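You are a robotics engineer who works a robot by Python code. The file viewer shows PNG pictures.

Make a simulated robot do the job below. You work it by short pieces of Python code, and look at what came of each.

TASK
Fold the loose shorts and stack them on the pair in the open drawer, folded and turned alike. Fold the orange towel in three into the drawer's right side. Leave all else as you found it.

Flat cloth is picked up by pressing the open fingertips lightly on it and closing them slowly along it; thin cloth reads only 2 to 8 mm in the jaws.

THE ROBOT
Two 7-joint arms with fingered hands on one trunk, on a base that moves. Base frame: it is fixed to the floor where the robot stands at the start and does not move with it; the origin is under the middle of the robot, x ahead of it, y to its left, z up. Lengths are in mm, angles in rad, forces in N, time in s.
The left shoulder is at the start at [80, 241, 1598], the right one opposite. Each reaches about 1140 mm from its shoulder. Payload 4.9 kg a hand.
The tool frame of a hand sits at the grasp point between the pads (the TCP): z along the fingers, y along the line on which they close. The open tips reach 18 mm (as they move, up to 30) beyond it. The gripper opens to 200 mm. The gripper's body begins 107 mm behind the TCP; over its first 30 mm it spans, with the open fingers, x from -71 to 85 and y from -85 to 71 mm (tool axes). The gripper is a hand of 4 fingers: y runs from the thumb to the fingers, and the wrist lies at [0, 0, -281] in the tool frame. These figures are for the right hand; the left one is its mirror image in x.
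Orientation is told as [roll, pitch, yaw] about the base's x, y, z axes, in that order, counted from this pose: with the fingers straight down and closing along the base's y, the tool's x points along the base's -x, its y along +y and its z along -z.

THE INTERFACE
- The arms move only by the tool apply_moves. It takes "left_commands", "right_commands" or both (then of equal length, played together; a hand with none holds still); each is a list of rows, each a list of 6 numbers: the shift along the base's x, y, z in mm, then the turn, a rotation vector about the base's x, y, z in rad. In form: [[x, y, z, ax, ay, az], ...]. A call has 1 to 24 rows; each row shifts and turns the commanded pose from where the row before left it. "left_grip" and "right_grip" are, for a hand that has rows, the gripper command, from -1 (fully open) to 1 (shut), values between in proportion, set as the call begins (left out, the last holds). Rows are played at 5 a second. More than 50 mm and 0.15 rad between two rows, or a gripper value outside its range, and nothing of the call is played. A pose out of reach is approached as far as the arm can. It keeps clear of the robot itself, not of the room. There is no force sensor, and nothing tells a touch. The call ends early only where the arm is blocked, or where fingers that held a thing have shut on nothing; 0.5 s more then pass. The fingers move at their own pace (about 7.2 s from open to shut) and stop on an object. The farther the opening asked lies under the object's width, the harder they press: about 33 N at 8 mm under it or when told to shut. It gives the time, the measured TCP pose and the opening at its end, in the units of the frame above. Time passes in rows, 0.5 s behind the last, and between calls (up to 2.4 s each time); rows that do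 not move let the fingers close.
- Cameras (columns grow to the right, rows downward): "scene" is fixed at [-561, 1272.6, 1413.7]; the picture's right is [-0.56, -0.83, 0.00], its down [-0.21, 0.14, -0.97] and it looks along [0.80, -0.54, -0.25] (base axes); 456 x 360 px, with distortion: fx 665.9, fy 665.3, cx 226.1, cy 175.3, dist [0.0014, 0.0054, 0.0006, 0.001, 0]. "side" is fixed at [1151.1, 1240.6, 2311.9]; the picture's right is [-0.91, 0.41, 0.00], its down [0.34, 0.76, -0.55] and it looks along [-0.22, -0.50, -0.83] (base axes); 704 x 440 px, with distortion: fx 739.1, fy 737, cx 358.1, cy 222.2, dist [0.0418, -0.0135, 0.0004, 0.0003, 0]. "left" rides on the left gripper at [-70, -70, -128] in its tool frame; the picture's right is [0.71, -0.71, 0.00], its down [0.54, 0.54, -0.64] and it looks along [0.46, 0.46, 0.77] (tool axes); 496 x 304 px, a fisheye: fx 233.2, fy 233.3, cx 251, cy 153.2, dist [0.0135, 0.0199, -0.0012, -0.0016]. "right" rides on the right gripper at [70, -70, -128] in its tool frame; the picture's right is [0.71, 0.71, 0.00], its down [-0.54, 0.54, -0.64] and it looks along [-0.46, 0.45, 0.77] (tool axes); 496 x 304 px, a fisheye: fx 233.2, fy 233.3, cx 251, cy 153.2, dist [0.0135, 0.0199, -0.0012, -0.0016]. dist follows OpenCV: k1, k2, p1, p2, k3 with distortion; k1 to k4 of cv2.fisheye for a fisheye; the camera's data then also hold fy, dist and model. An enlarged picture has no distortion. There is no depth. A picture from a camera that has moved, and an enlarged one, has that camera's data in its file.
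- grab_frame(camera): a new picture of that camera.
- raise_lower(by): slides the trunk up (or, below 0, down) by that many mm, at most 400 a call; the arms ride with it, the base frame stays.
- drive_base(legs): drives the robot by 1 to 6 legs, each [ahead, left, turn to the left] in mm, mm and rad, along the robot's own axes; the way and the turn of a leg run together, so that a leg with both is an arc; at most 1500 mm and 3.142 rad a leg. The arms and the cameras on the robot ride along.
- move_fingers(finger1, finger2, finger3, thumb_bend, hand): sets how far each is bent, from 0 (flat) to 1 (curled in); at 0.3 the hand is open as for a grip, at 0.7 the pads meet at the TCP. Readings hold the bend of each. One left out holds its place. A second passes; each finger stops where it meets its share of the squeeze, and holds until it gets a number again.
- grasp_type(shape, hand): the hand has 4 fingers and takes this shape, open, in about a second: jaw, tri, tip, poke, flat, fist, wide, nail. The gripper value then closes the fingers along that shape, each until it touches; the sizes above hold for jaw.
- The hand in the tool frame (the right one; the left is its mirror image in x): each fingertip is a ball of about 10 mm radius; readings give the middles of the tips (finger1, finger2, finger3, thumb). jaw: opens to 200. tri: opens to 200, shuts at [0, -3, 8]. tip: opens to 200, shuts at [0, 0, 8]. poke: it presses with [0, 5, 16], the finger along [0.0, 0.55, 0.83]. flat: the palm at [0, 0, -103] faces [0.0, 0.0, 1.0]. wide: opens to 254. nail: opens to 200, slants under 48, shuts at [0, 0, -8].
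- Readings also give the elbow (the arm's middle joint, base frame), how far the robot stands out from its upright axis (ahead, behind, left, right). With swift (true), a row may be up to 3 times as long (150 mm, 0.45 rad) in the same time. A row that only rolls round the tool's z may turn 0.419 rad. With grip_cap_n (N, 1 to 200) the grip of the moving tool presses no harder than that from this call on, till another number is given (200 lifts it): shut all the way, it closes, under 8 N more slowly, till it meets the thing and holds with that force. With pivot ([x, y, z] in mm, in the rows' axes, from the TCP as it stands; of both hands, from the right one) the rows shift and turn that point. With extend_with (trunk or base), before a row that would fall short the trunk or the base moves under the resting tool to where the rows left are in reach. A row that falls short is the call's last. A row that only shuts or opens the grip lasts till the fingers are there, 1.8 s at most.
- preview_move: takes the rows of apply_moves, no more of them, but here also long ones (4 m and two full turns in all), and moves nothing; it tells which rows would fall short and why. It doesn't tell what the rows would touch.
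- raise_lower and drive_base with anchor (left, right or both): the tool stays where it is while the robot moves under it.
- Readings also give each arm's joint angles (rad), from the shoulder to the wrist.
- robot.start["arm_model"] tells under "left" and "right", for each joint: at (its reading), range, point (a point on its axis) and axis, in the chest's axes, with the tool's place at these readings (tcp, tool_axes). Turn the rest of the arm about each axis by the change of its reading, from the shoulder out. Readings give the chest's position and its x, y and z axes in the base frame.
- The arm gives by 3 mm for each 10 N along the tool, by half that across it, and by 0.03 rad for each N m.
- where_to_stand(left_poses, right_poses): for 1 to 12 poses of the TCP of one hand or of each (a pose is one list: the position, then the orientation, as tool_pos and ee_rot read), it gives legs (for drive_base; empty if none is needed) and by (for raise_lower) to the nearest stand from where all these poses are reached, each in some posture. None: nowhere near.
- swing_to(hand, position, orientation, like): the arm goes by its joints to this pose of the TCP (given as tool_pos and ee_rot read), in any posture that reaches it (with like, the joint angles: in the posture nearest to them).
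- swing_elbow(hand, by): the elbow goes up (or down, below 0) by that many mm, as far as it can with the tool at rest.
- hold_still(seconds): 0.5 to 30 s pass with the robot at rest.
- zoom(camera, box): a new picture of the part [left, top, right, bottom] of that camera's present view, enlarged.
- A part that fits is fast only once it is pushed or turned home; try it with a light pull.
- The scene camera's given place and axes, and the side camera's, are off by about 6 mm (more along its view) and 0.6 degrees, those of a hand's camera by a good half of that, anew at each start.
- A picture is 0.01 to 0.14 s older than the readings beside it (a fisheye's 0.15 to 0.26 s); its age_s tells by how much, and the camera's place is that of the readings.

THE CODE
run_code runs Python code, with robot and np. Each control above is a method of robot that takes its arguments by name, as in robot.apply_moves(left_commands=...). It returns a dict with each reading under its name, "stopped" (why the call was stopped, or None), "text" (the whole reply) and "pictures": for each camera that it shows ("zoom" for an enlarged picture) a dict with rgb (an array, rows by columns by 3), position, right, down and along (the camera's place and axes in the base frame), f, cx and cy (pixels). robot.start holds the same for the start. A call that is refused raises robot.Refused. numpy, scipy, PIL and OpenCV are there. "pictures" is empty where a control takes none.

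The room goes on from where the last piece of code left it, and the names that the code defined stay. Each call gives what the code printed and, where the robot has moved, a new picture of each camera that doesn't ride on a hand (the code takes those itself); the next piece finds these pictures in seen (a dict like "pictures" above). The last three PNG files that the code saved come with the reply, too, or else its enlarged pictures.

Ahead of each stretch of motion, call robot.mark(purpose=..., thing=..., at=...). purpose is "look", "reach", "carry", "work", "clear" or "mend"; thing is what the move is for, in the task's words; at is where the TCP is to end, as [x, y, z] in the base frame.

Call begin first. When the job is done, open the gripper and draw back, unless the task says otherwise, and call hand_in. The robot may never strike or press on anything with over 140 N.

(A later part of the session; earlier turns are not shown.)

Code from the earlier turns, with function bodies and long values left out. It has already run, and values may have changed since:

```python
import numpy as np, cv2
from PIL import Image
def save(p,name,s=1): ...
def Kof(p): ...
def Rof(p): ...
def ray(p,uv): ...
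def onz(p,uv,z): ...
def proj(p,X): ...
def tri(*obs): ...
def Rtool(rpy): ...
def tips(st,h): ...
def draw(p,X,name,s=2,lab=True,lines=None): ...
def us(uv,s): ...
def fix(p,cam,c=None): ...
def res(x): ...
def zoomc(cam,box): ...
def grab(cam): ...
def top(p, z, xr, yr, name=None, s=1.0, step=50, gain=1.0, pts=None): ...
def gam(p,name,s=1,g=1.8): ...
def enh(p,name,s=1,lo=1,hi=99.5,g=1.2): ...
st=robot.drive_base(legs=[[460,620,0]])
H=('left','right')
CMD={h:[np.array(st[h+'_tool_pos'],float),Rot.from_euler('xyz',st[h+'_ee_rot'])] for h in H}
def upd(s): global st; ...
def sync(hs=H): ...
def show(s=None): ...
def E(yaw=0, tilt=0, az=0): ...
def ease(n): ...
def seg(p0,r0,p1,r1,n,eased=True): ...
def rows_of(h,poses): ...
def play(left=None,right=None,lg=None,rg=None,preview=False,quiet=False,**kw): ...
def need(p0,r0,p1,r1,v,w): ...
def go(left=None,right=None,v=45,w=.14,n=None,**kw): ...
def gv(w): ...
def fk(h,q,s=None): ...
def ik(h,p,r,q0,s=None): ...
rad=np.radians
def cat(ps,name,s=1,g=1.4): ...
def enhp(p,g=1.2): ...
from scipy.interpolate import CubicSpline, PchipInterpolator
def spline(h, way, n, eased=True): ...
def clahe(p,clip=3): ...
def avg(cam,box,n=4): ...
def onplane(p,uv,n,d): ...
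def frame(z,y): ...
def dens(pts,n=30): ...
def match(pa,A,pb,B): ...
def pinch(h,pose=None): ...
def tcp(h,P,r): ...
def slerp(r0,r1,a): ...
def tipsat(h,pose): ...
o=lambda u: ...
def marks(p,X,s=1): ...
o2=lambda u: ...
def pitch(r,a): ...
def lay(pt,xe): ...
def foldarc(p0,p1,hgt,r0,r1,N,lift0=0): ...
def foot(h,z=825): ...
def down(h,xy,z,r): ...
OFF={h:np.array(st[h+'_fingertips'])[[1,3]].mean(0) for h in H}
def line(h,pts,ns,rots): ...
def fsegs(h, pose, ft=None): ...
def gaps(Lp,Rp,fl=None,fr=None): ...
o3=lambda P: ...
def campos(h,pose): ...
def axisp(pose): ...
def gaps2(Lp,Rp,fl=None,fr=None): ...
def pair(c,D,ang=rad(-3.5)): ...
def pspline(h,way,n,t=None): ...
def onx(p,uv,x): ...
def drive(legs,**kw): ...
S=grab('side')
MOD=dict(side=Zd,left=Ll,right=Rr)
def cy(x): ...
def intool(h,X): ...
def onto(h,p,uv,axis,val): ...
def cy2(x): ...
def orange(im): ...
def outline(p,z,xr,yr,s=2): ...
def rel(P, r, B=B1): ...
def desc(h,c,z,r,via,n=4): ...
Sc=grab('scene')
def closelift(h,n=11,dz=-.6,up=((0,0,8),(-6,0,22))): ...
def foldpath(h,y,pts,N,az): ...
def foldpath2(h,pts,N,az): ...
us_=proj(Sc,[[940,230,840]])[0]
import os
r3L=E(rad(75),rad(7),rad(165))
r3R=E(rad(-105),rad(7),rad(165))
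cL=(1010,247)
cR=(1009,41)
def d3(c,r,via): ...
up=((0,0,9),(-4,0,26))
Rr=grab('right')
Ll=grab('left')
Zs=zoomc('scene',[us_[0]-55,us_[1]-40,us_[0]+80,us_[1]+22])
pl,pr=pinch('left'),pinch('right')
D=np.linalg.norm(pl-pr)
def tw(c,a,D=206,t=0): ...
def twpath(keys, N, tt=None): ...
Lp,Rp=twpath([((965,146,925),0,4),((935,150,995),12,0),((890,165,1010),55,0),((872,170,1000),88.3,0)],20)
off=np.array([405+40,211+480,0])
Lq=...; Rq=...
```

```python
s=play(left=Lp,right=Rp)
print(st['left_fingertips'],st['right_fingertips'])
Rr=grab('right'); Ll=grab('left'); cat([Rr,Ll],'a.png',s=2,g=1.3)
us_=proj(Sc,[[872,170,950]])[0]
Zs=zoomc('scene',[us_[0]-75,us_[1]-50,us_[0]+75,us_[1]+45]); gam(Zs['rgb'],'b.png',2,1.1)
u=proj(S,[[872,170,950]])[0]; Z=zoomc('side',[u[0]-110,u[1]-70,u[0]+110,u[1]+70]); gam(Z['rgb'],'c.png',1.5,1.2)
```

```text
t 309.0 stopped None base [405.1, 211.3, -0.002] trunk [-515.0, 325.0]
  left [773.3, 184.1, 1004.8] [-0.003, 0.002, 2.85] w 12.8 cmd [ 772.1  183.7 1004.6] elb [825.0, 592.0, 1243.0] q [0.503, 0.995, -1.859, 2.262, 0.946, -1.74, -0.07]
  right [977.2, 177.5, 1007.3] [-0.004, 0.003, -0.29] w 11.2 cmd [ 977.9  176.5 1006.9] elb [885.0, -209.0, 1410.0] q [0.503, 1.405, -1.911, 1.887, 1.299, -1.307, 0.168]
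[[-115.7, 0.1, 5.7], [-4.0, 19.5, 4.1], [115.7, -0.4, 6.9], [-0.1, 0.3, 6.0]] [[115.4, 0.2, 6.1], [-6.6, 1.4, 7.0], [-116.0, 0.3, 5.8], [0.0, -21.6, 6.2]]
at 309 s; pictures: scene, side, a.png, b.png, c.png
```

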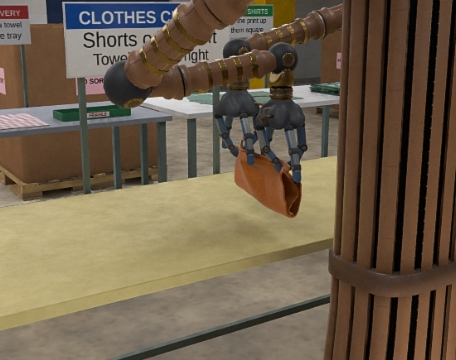

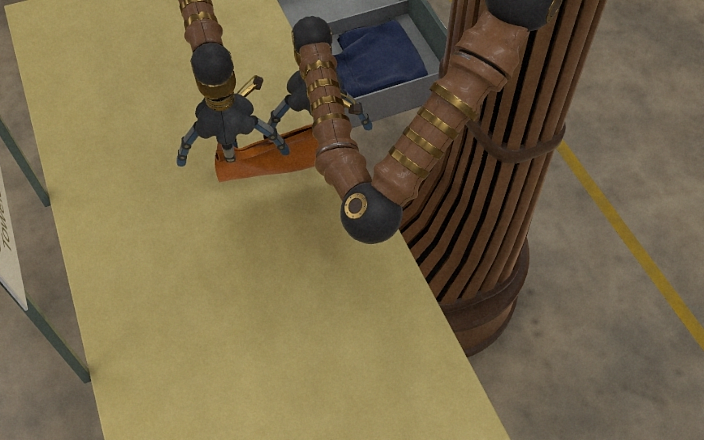

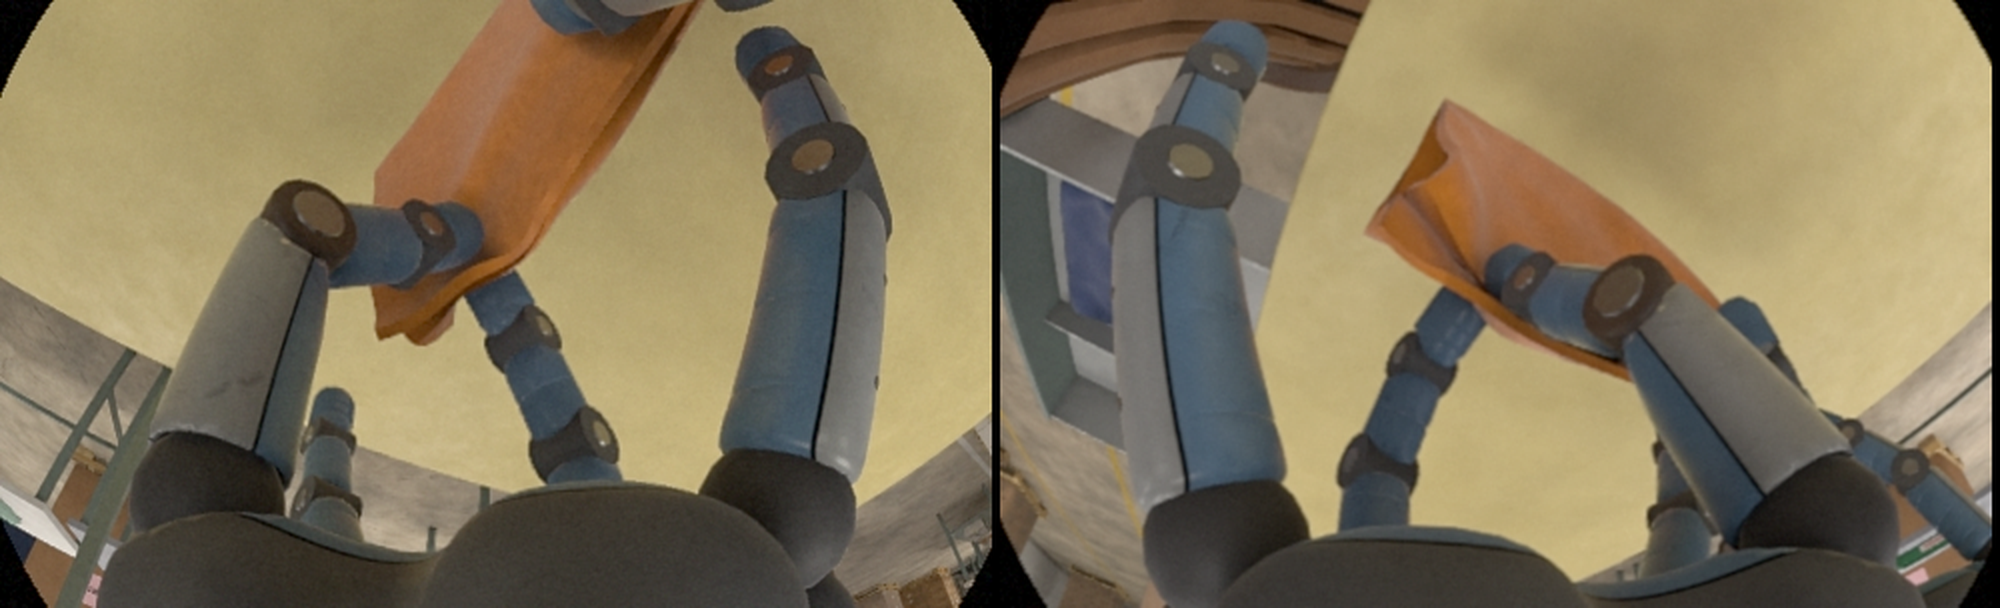

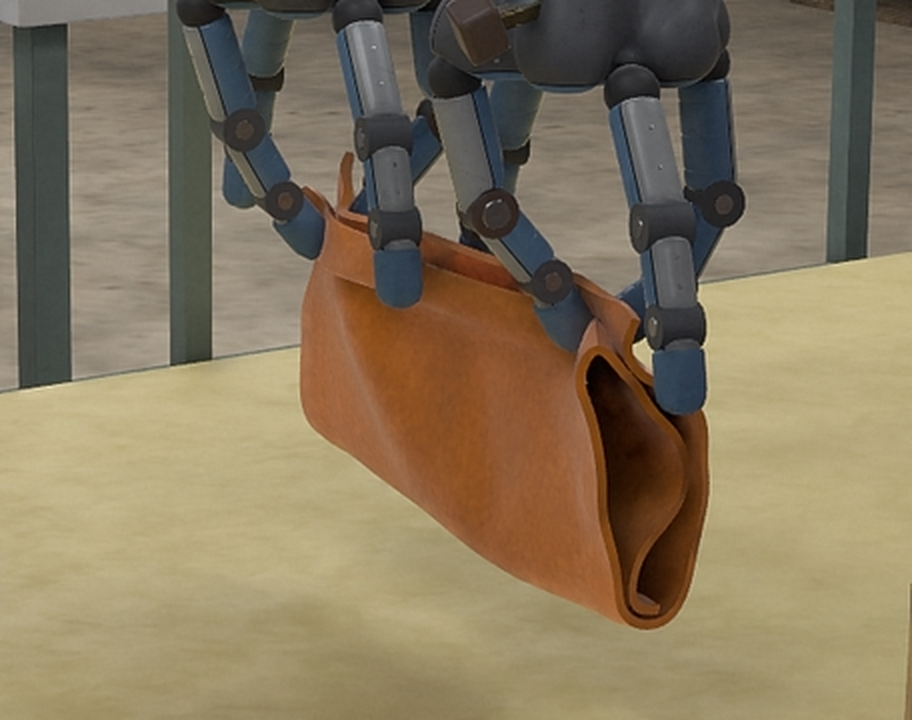

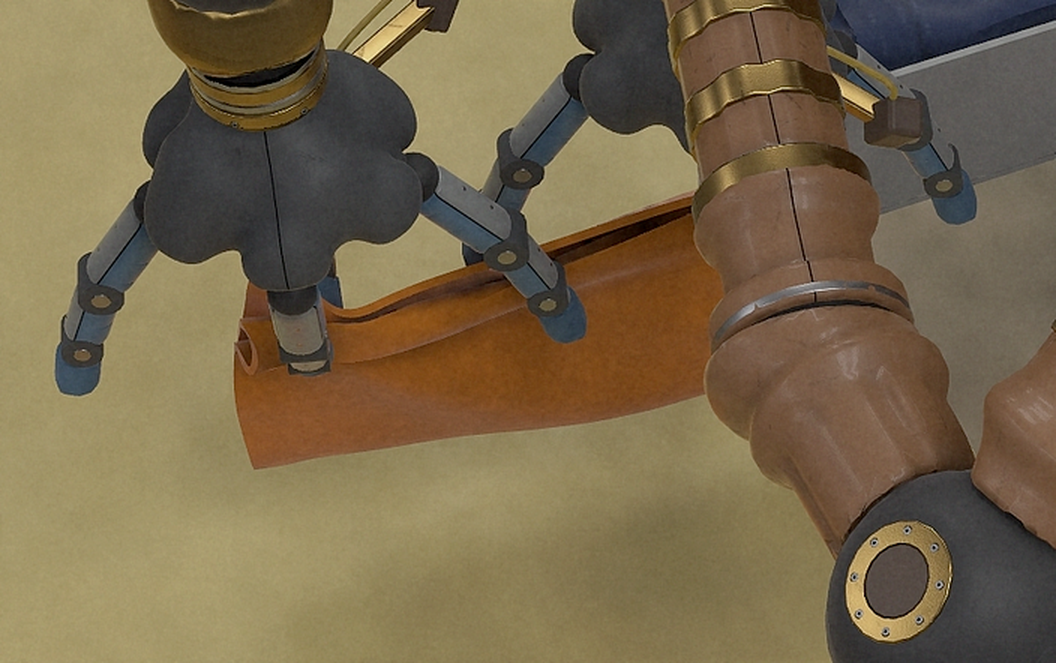

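```python
Zl=zoomc('left',[165,40,345,190]); Zr=zoomc('right',[170,70,320,195])
cat([Zl,Zr],'a.png',s=1.6,g=1.4)
ul=proj(Sc,[pinch('left')])[0]; Zs2=zoomc('scene',[ul[0]-28,ul[1]-20,ul[0]+28,ul[1]+24]); gam(Zs2['rgb'],'b.png',2,1.3)
print(tips(st,'left').round(),tips(st,'right').round())
print('bottom near',onx(Zs,us([[645,627]],2),722),'loop top',onx(Zs,us([[597,348]],2),722),'flap top',onx(Zs,us([[637,322]],2),722),'far bottom',onx(Zs,us([[312,428]],2),1020))
```

```text
[[ 662.  217.  999.]
 [ 764.  167. 1001.]
 [ 884.  151.  998.]
 [ 773.  184.  999.]] [[ 867.  211. 1002.]
 [ 984.  177. 1000.]
 [1088.  145. 1001.]
 [ 971.  157. 1001.]]
bottom near [[722. 182. 872.]] loop top [[ 722.  212. 1001.]] flap top [[ 722.  191. 1009.]] far bottom [[1020.  148.  889.]]
at 309 s; pictures: a.png, b.png
```

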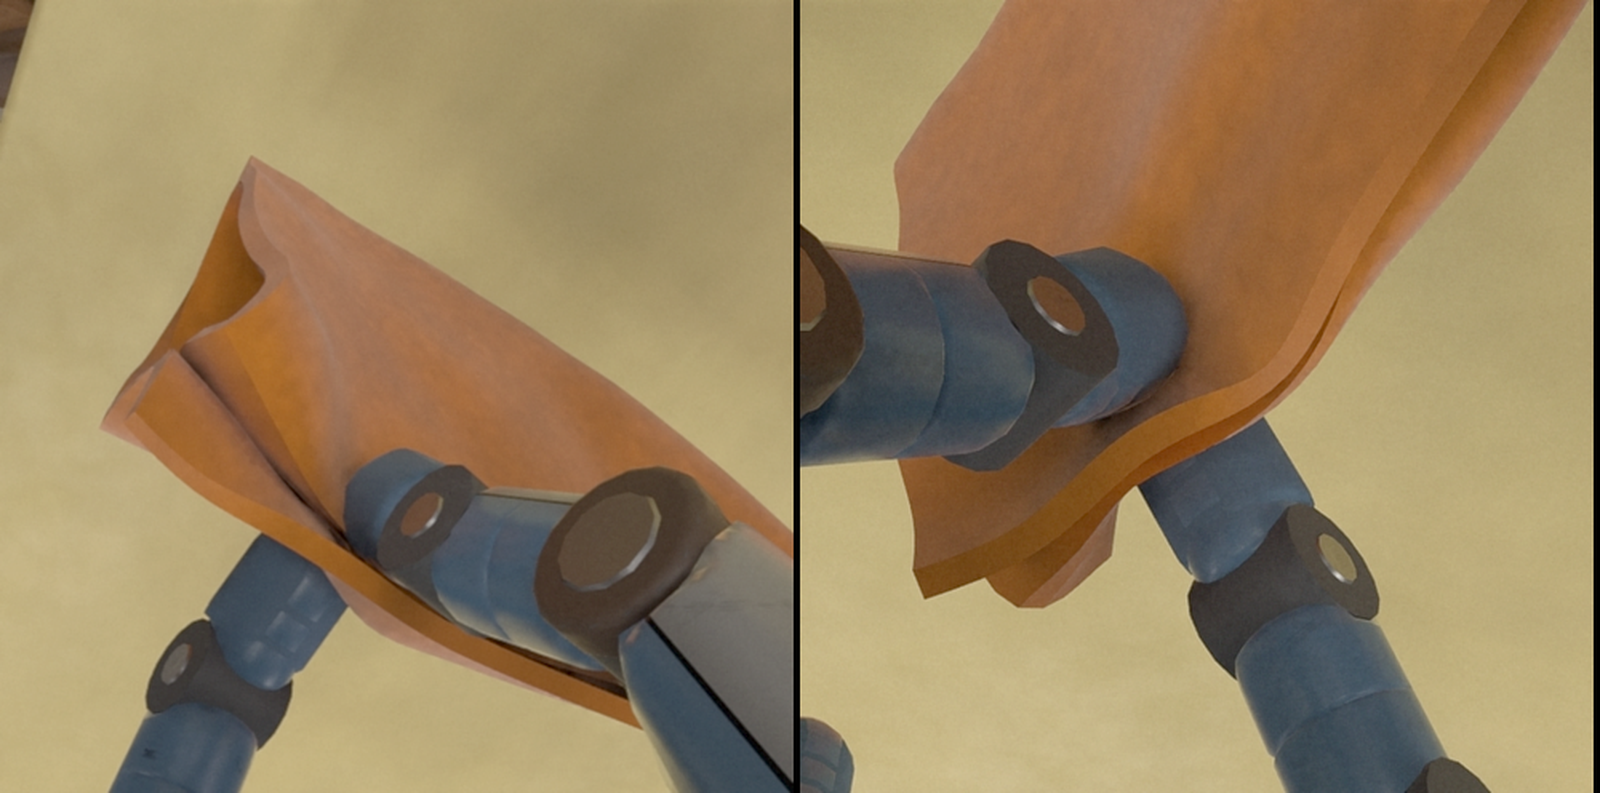

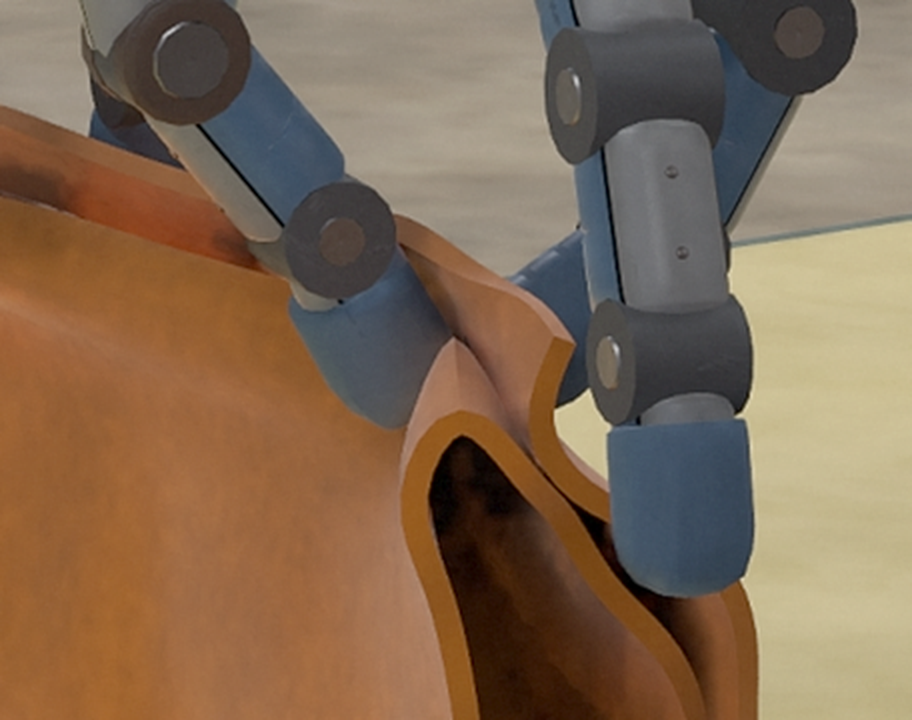

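```python
s=drive([[-405,-30,0],[-38,-700,0]])
sync(); print(st['left_fingertips'],st['right_fingertips'])
for h in H: OFF[h]=np.array(st[h+'_fingertips'])[[1,3]].mean(0)
print(pinch('left'),pinch('right'))
Rr=grab('right'); Ll=grab('left'); cat([Rr,Ll],'a.png',s=2,g=1.3)
def two(z,xr,yr,name,s=1.5):
    top([Ll],z,xr,yr,'l.png',s=s,step=25,gain=1.2); top([Rr],z,xr,yr,'r.png',s=s,step=25,gain=1.2)
    a=[np.array(Image.open(n)) for n in ('l.png','r.png')]; os.remove('l.png'); os.remove('r.png'); cat(a,name,1,1)
two(668,(170,720),(-740,-360),'b.png'); two(786,(170,720),(-740,-360),'c.png')
```

```text
t 315.6 stopped None base [-46.9, -516.0, -0.001] trunk [-515.0, 325.0]
  left [325.9, -539.8, 1004.3] [-0.004, 0.002, 2.847] w 12.8 cmd [ 320.1 -543.2 1004.7] elb [378.0, -133.0, 1243.0] q [0.503, 0.995, -1.859, 2.262, 0.944, -1.738, -0.072]
  right [529.9, -547.0, 1007.2] [-0.002, 0.003, -0.292] w 11.2 cmd [ 525.9 -550.2 1006.9] elb [436.0, -935.0, 1410.0] q [0.503, 1.405, -1.911, 1.888, 1.297, -1.307, 0.168]
[[-115.7, 0.1, 5.7], [-4.0, 19.5, 4.1], [115.7, -0.4, 6.9], [-0.1, 0.3, 6.0]] [[115.4, 0.2, 6.1], [-6.6, 1.4, 7.0], [-116.0, 0.3, 5.8], [0.0, -21.6, 6.2]]
[ 321.07947981 -548.66184641  999.20635069] [ 530.13013094 -557.62936771 1000.61034281]
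at 316 s; pictures: scene, side, a.png, b.png, c.png
```

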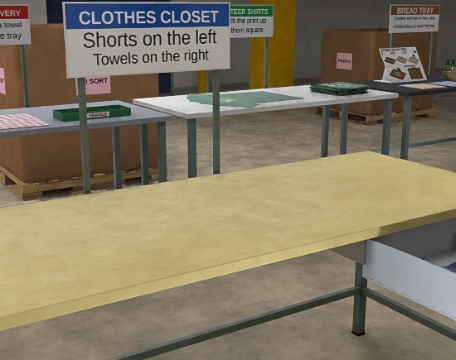

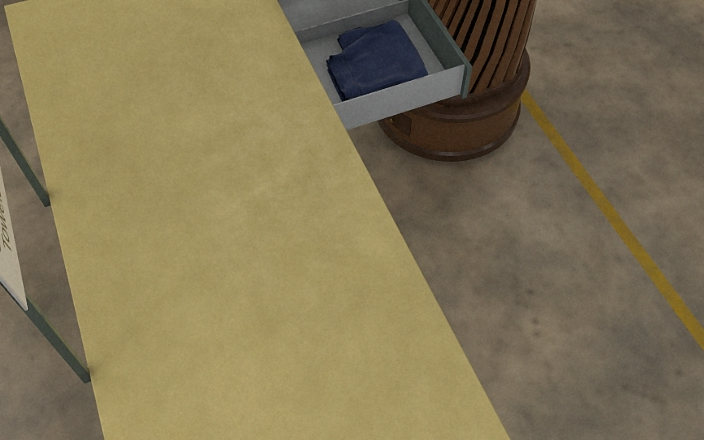

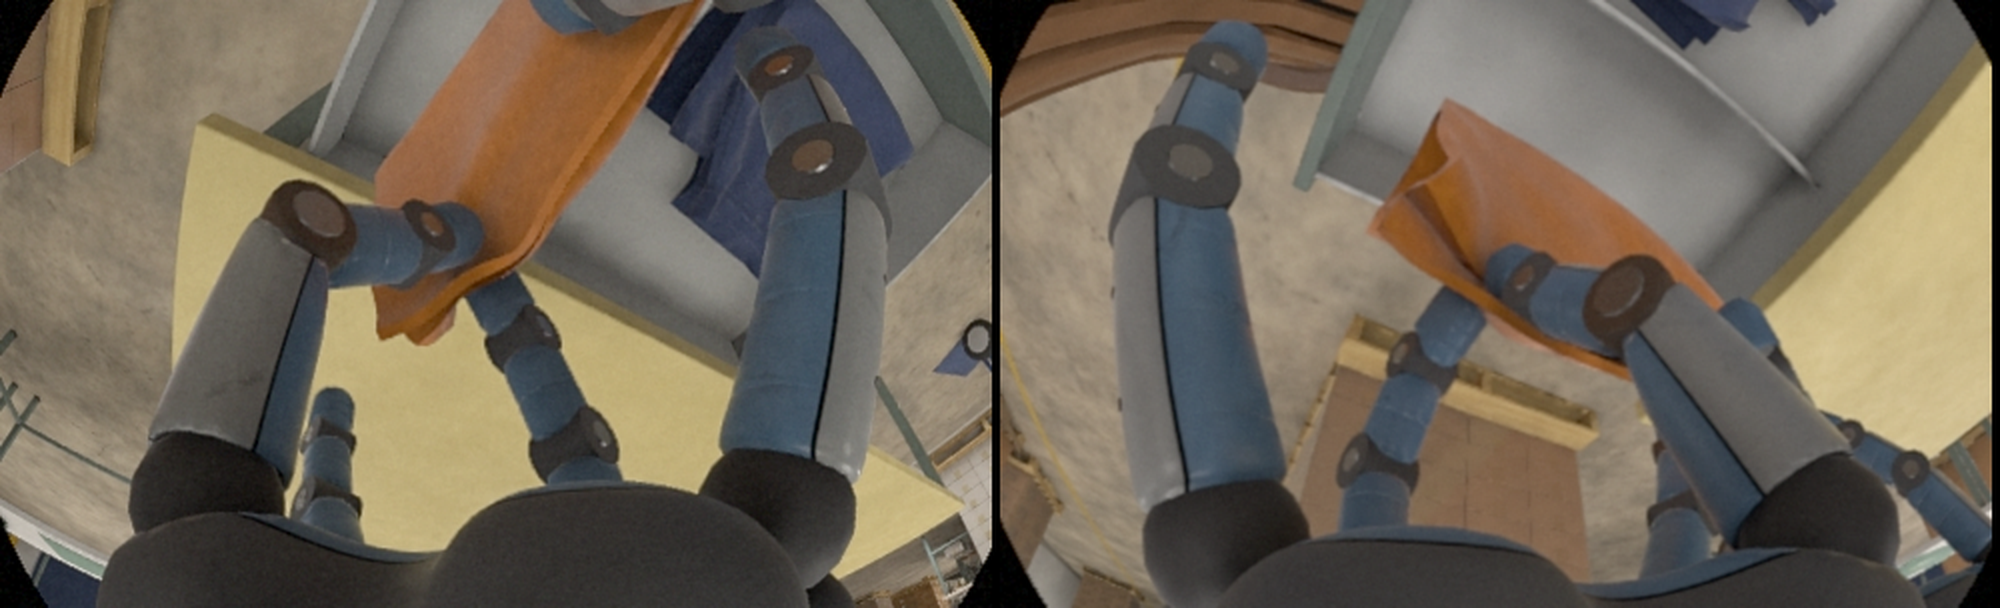

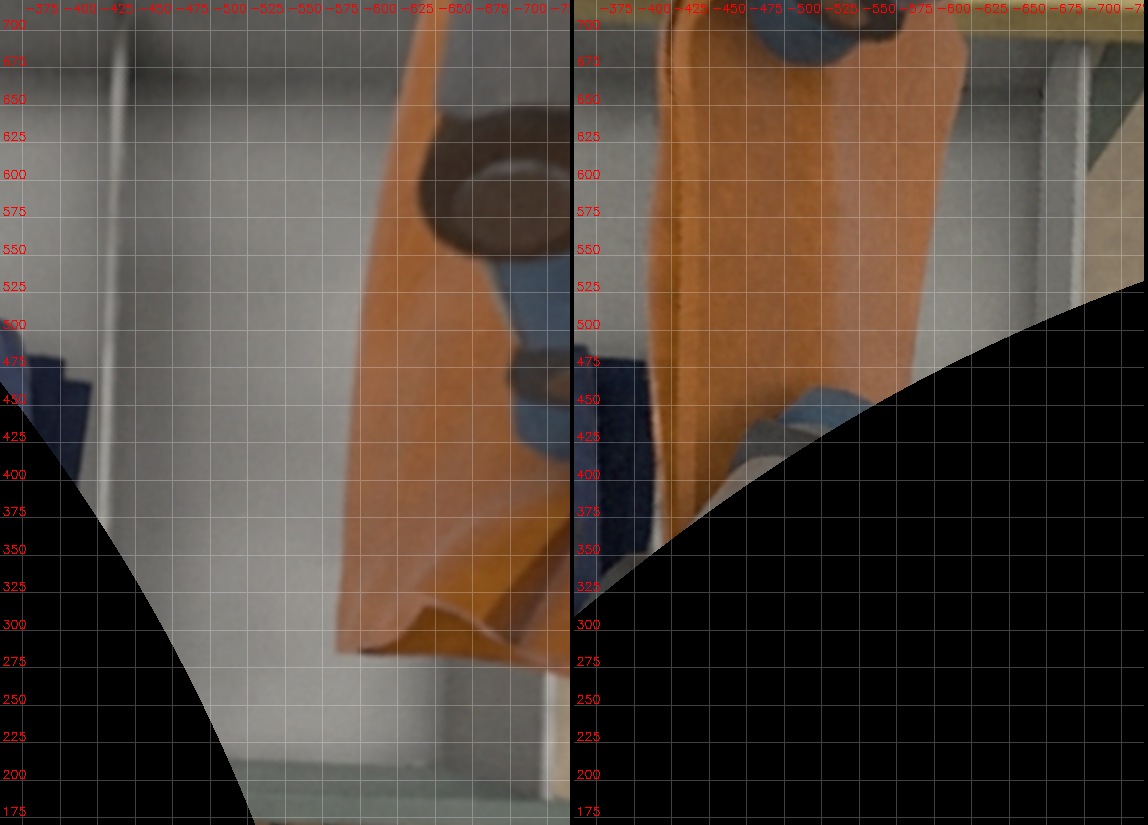

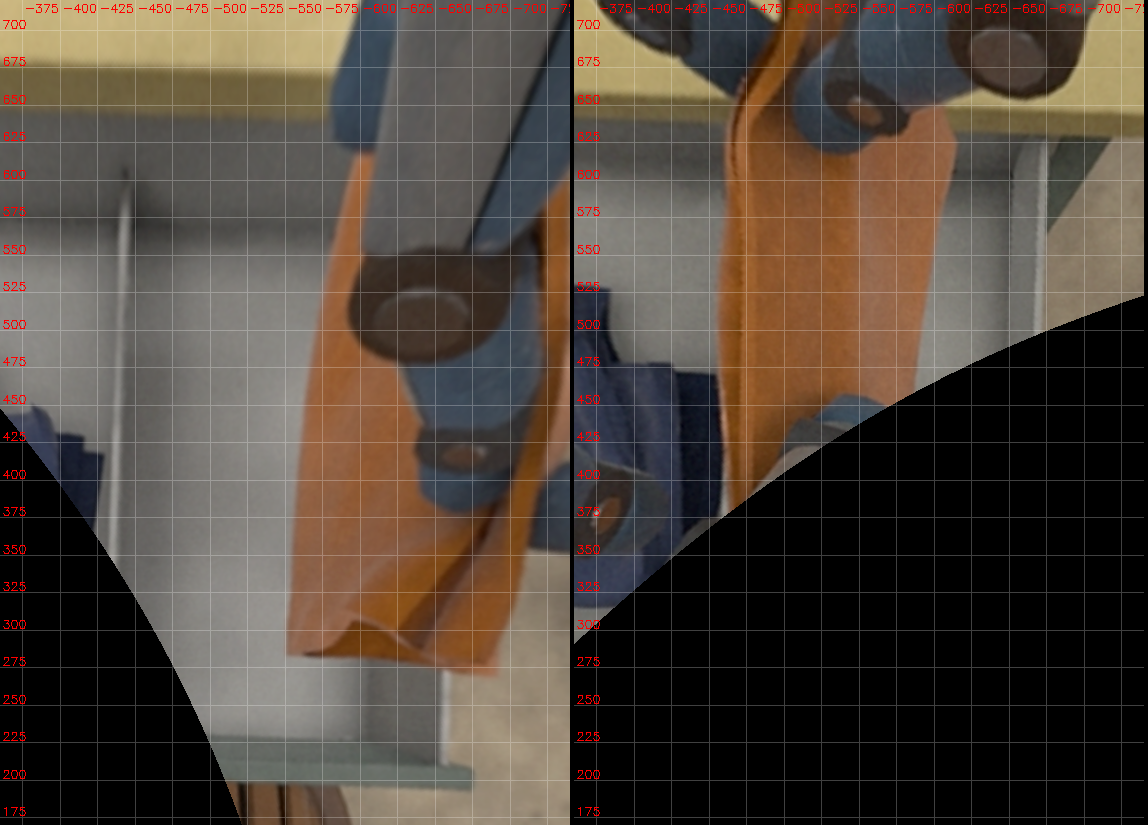

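```python
Lp,Rp=twpath([((422,-592,935),87.8,0),((421,-604,852),87.8,0)],7)
print(tipsat('left',Lp[-1]).round(),tipsat('right',Rp[-1]).round(),np.array(rows_of('right',Rp))[0].round(3),np.array(rows_of('left',Lp))[0].round(3))
s=play(left=Lp,right=Rp)
s=upd(robot.move_fingers(hand='left',finger1=0.47)); s=upd(robot.move_fingers(hand='right',finger3=0.47))
print(st['left_bend'],st['right_bend']); print(tips(st,'left').round(),tips(st,'right').round())
Rr=grab('right'); Ll=grab('left'); cat([Rr,Ll],'a.png',s=2,g=1.3)
two(786,(170,720),(-740,-360),'c.png')
```

```text
[[ 211. -557.  851.]
 [ 312. -609.  853.]
 [ 432. -625.  850.]
 [ 321. -591.  851.]] [[ 415. -563.  852.]
 [ 532. -598.  852.]
 [ 636. -631.  853.]
 [ 519. -618.  852.]] [-7.3900e-01 -8.8660e+00 -1.1376e+01  4.0000e-03 -4.0000e-03 -1.2000e-02] [-7.5800e-01 -9.1250e+00 -1.0026e+01 -0.0000e+00  2.0000e-03 -9.0000e-03]
t 317.6 stopped None base [-47.0, -516.0, -0.001] trunk [-515.0, 325.0]
  left [320.7, -592.2, 857.5] [-0.005, 0.0, 2.847] w 12.8 cmd [ 321.3 -591.1  857. ] elb [351.0, -183.0, 1191.0] q [0.401, 0.857, -1.995, 1.943, 0.756, -1.524, -0.138]
  right [523.8, -598.6, 857.8] [0.002, 0.002, -0.298] w 11.2 cmd [ 525.4 -597.4  858.6] elb [404.0, -949.0, 1330.0] q [0.562, 1.237, -2.098, 1.728, 1.115, -1.136, 0.082]
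[0.47, 0.68, 0.26, 0.86] [0.26, 0.72, 0.41, 0.64]
[[ 256. -573.  849.]
 [ 311. -609.  853.]
 [ 432. -625.  851.]
 [ 322. -592.  851.]] [[ 414. -565.  852.]
 [ 531. -599.  851.]
 [ 601. -622.  846.]
 [ 518. -619.  851.]]
at 320 s; pictures: scene, side, a.png, c.png
```

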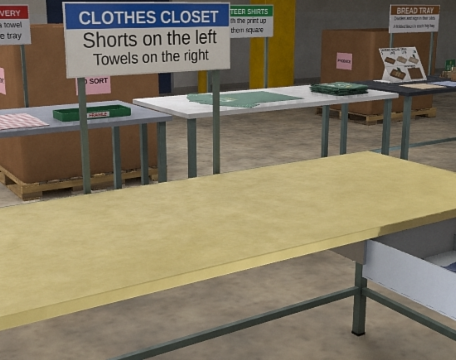

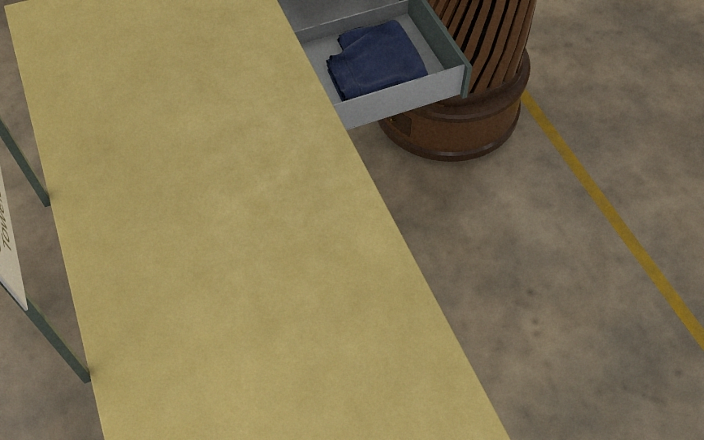

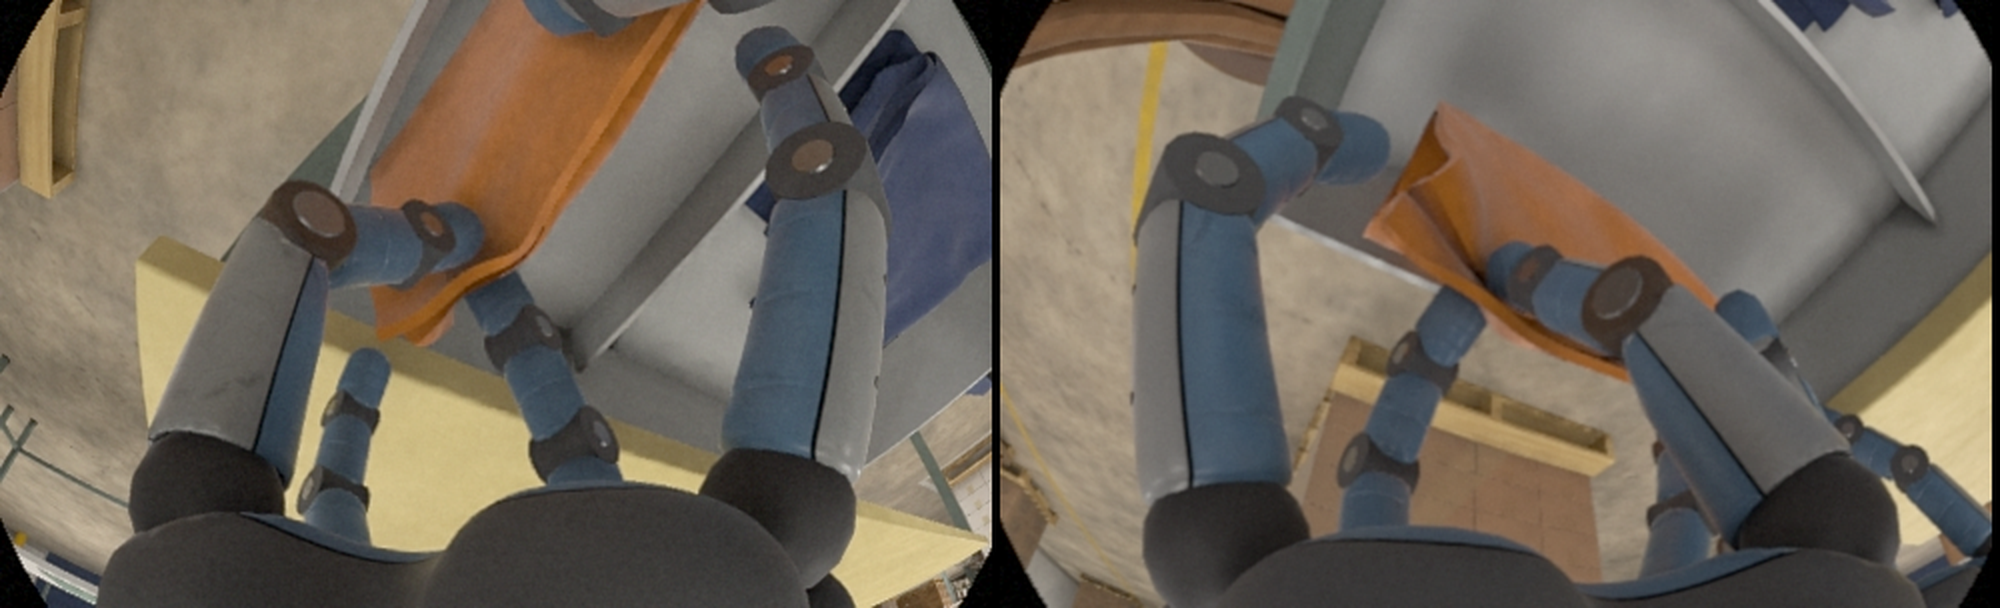

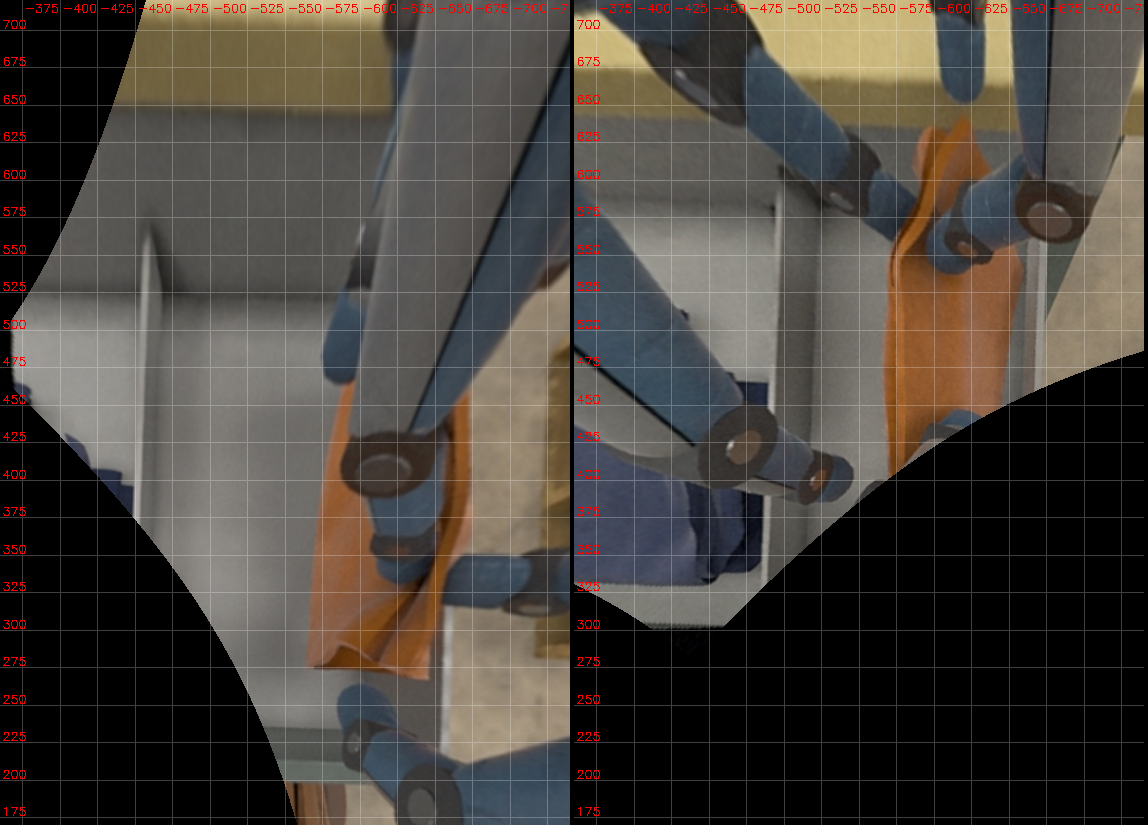

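```python
Lp,Rp=twpath([((420,-605,812),87.8,0),((420,-597,788),87.8,0),((421,-562,753),88,1),((422,-528,724),88,2),((423,-506,706),88,3)],13)
print(tipsat('left',Lp[-1]).round(),tipsat('right',Rp[-1]).round(),min(g[0] for g in gaps2(Lp,Rp)))
s=play(left=Lp,right=Rp)
print(st['left_bend'],st['right_bend']); print(tips(st,'left').round(),tips(st,'right').round())
Rr=grab('right'); Ll=grab('left'); cat([Rr,Ll],'a.png',s=2,g=1.3)
two(685,(170,720),(-740,-360),'b.png')
Zd=zoomc('side',[270,0,430,80]); gam(Zd['rgb'],'c.png',1.5,1.3)
```

```text
[[ 259. -474.  703.]
 [ 314. -510.  708.]
 [ 434. -527.  704.]
 [ 324. -493.  704.]] [[ 417. -465.  706.]
 [ 534. -500.  705.]
 [ 604. -523.  700.]
 [ 521. -520.  707.]] 54
t 323.2 stopped None base [-47.0, -516.1, -0.001] trunk [-515.0, 325.0]
  left [322.8, -493.3, 711.0] [0.047, -0.004, 2.85] w 51.9 cmd [ 323.4 -493.2  710.5] elb [308.0, -111.0, 1180.0] q [0.639, 0.845, -2.306, 1.747, 0.654, -1.14, -0.271]
  right [526.1, -498.1, 712.1] [-0.054, 0.002, -0.3] w 102.3 cmd [ 527.5 -498.7  712.1] elb [396.0, -796.0, 1236.0] q [0.208, 0.988, -2.037, 1.21, 1.096, -1.047, 0.014]
[0.47, 0.68, 0.26, 0.84] [0.26, 0.72, 0.47, 0.64]
[[ 258. -475.  703.]
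 [ 313. -510.  708.]
 [ 434. -526.  704.]
 [ 324. -493.  704.]] [[ 416. -464.  706.]
 [ 531. -500.  706.]
 [ 589. -518.  703.]
 [ 520. -519.  707.]]
at 323 s; pictures: scene, side, a.png, b.png, c.png
```

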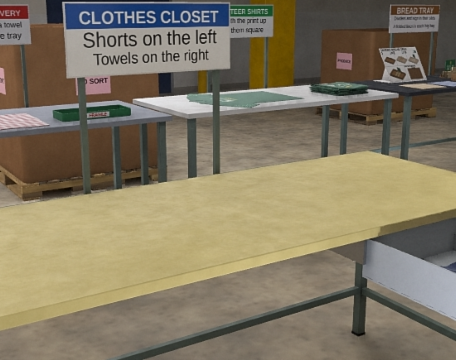

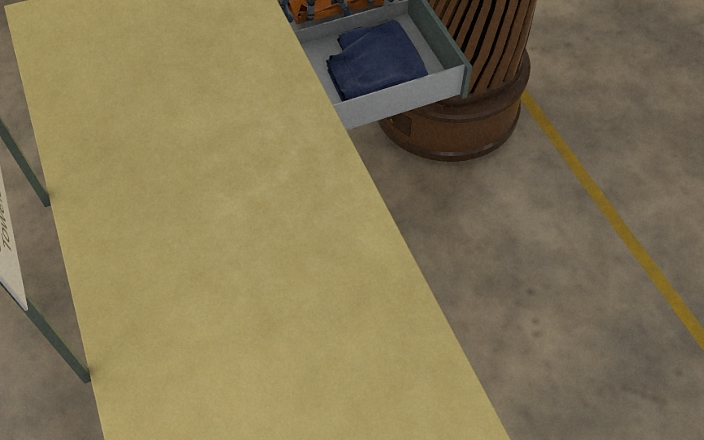

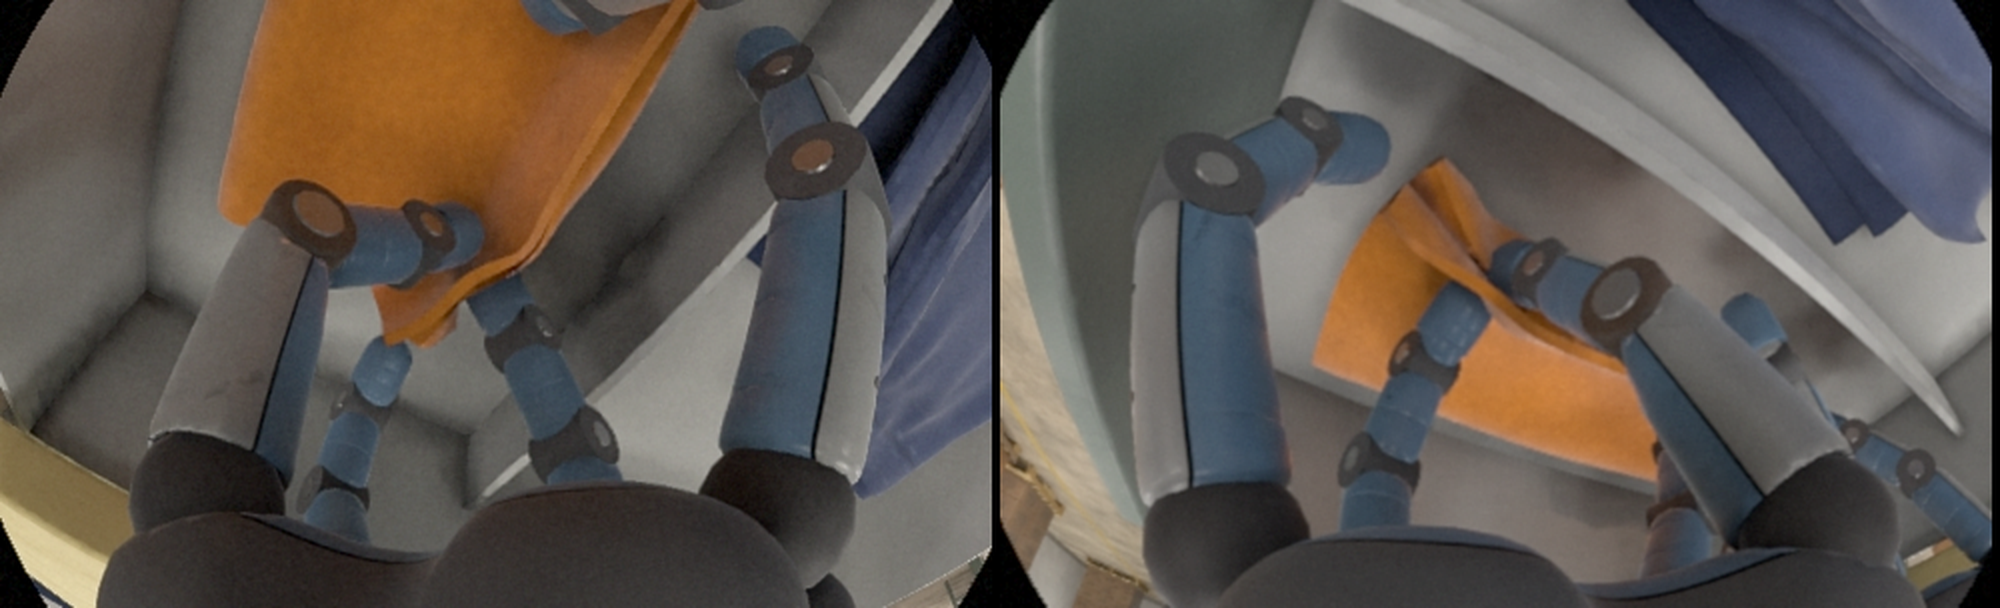

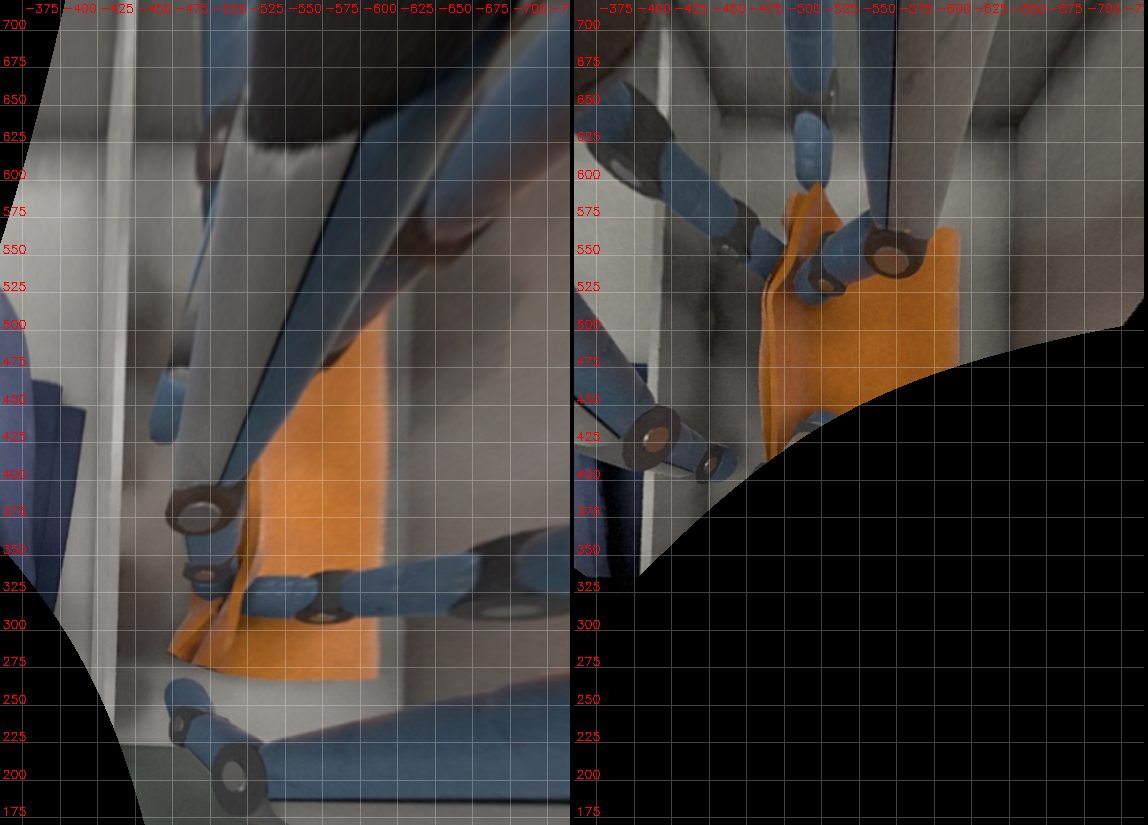

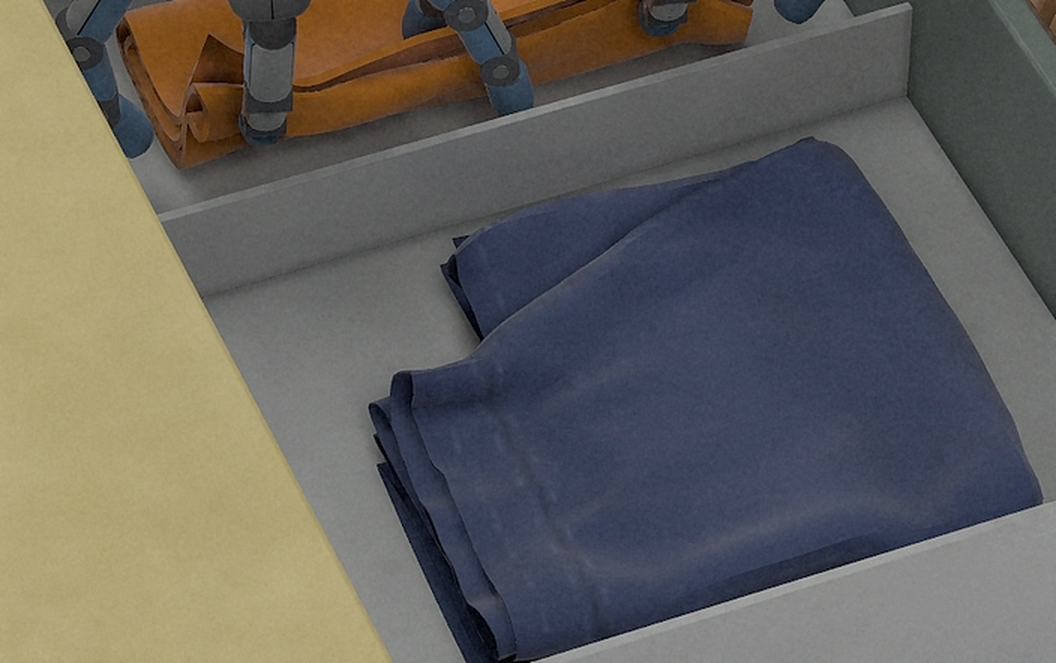

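```python
robot.mark(purpose='clear',thing='the folded orange towel',at=[500,-560,1010])
s=upd(robot.move_fingers(hand='left',finger2=0.61,thumb_bend=0.62))
s=upd(robot.move_fingers(hand='right',finger2=0.60,thumb_bend=0.59)); print(st['left_bend'],st['right_bend']); print(tips(st,'left').round(),tips(st,'right').round())
P={h:[(CMD[h][0]+np.array(d,float),CMD[h][1]) for d in ((0,3,8),(0,10,22),(0,24,44),(0,32,80),(0,32,120),(0,30,150))] for h in H}
s=play(left=P['left'],right=P['right'])
Rr=grab('right'); Ll=grab('left'); cat([Rr,Ll],'a.png',s=2,g=1.3)
two(682,(170,720),(-740,-360),'b.png')
Zd=zoomc('side',[270,0,430,80]); gam(Zd['rgb'],'c.png',1.5,1.3)
```

```text
[0.47, 0.61, 0.26, 0.62] [0.26, 0.65, 0.47, 0.58]
[[ 258. -475.  702.]
 [ 313. -525.  705.]
 [ 433. -527.  704.]
 [ 331. -466.  702.]] [[ 417. -467.  706.]
 [ 535. -476.  706.]
 [ 591. -522.  704.]
 [ 516. -539.  706.]]
t 328.9 stopped None base [-47.0, -516.1, -0.001] trunk [-515.0, 325.0]
  left [322.8, -464.0, 861.2] [0.051, 0.002, 2.848] w 58.1 cmd [ 323.4 -463.2  860.5] elb [332.0, -49.0, 1246.0] q [0.738, 1.035, -2.241, 2.136, 0.757, -1.342, -0.195]
  right [527.5, -469.6, 862.2] [-0.052, 0.0, -0.3] w 106.4 cmd [ 527.5 -468.7  862.1] elb [438.0, -824.0, 1315.0] q [0.257, 1.189, -1.972, 1.538, 1.176, -1.237, 0.164]
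at 329 s; pictures: scene, side, a.png, b.png, c.png
```

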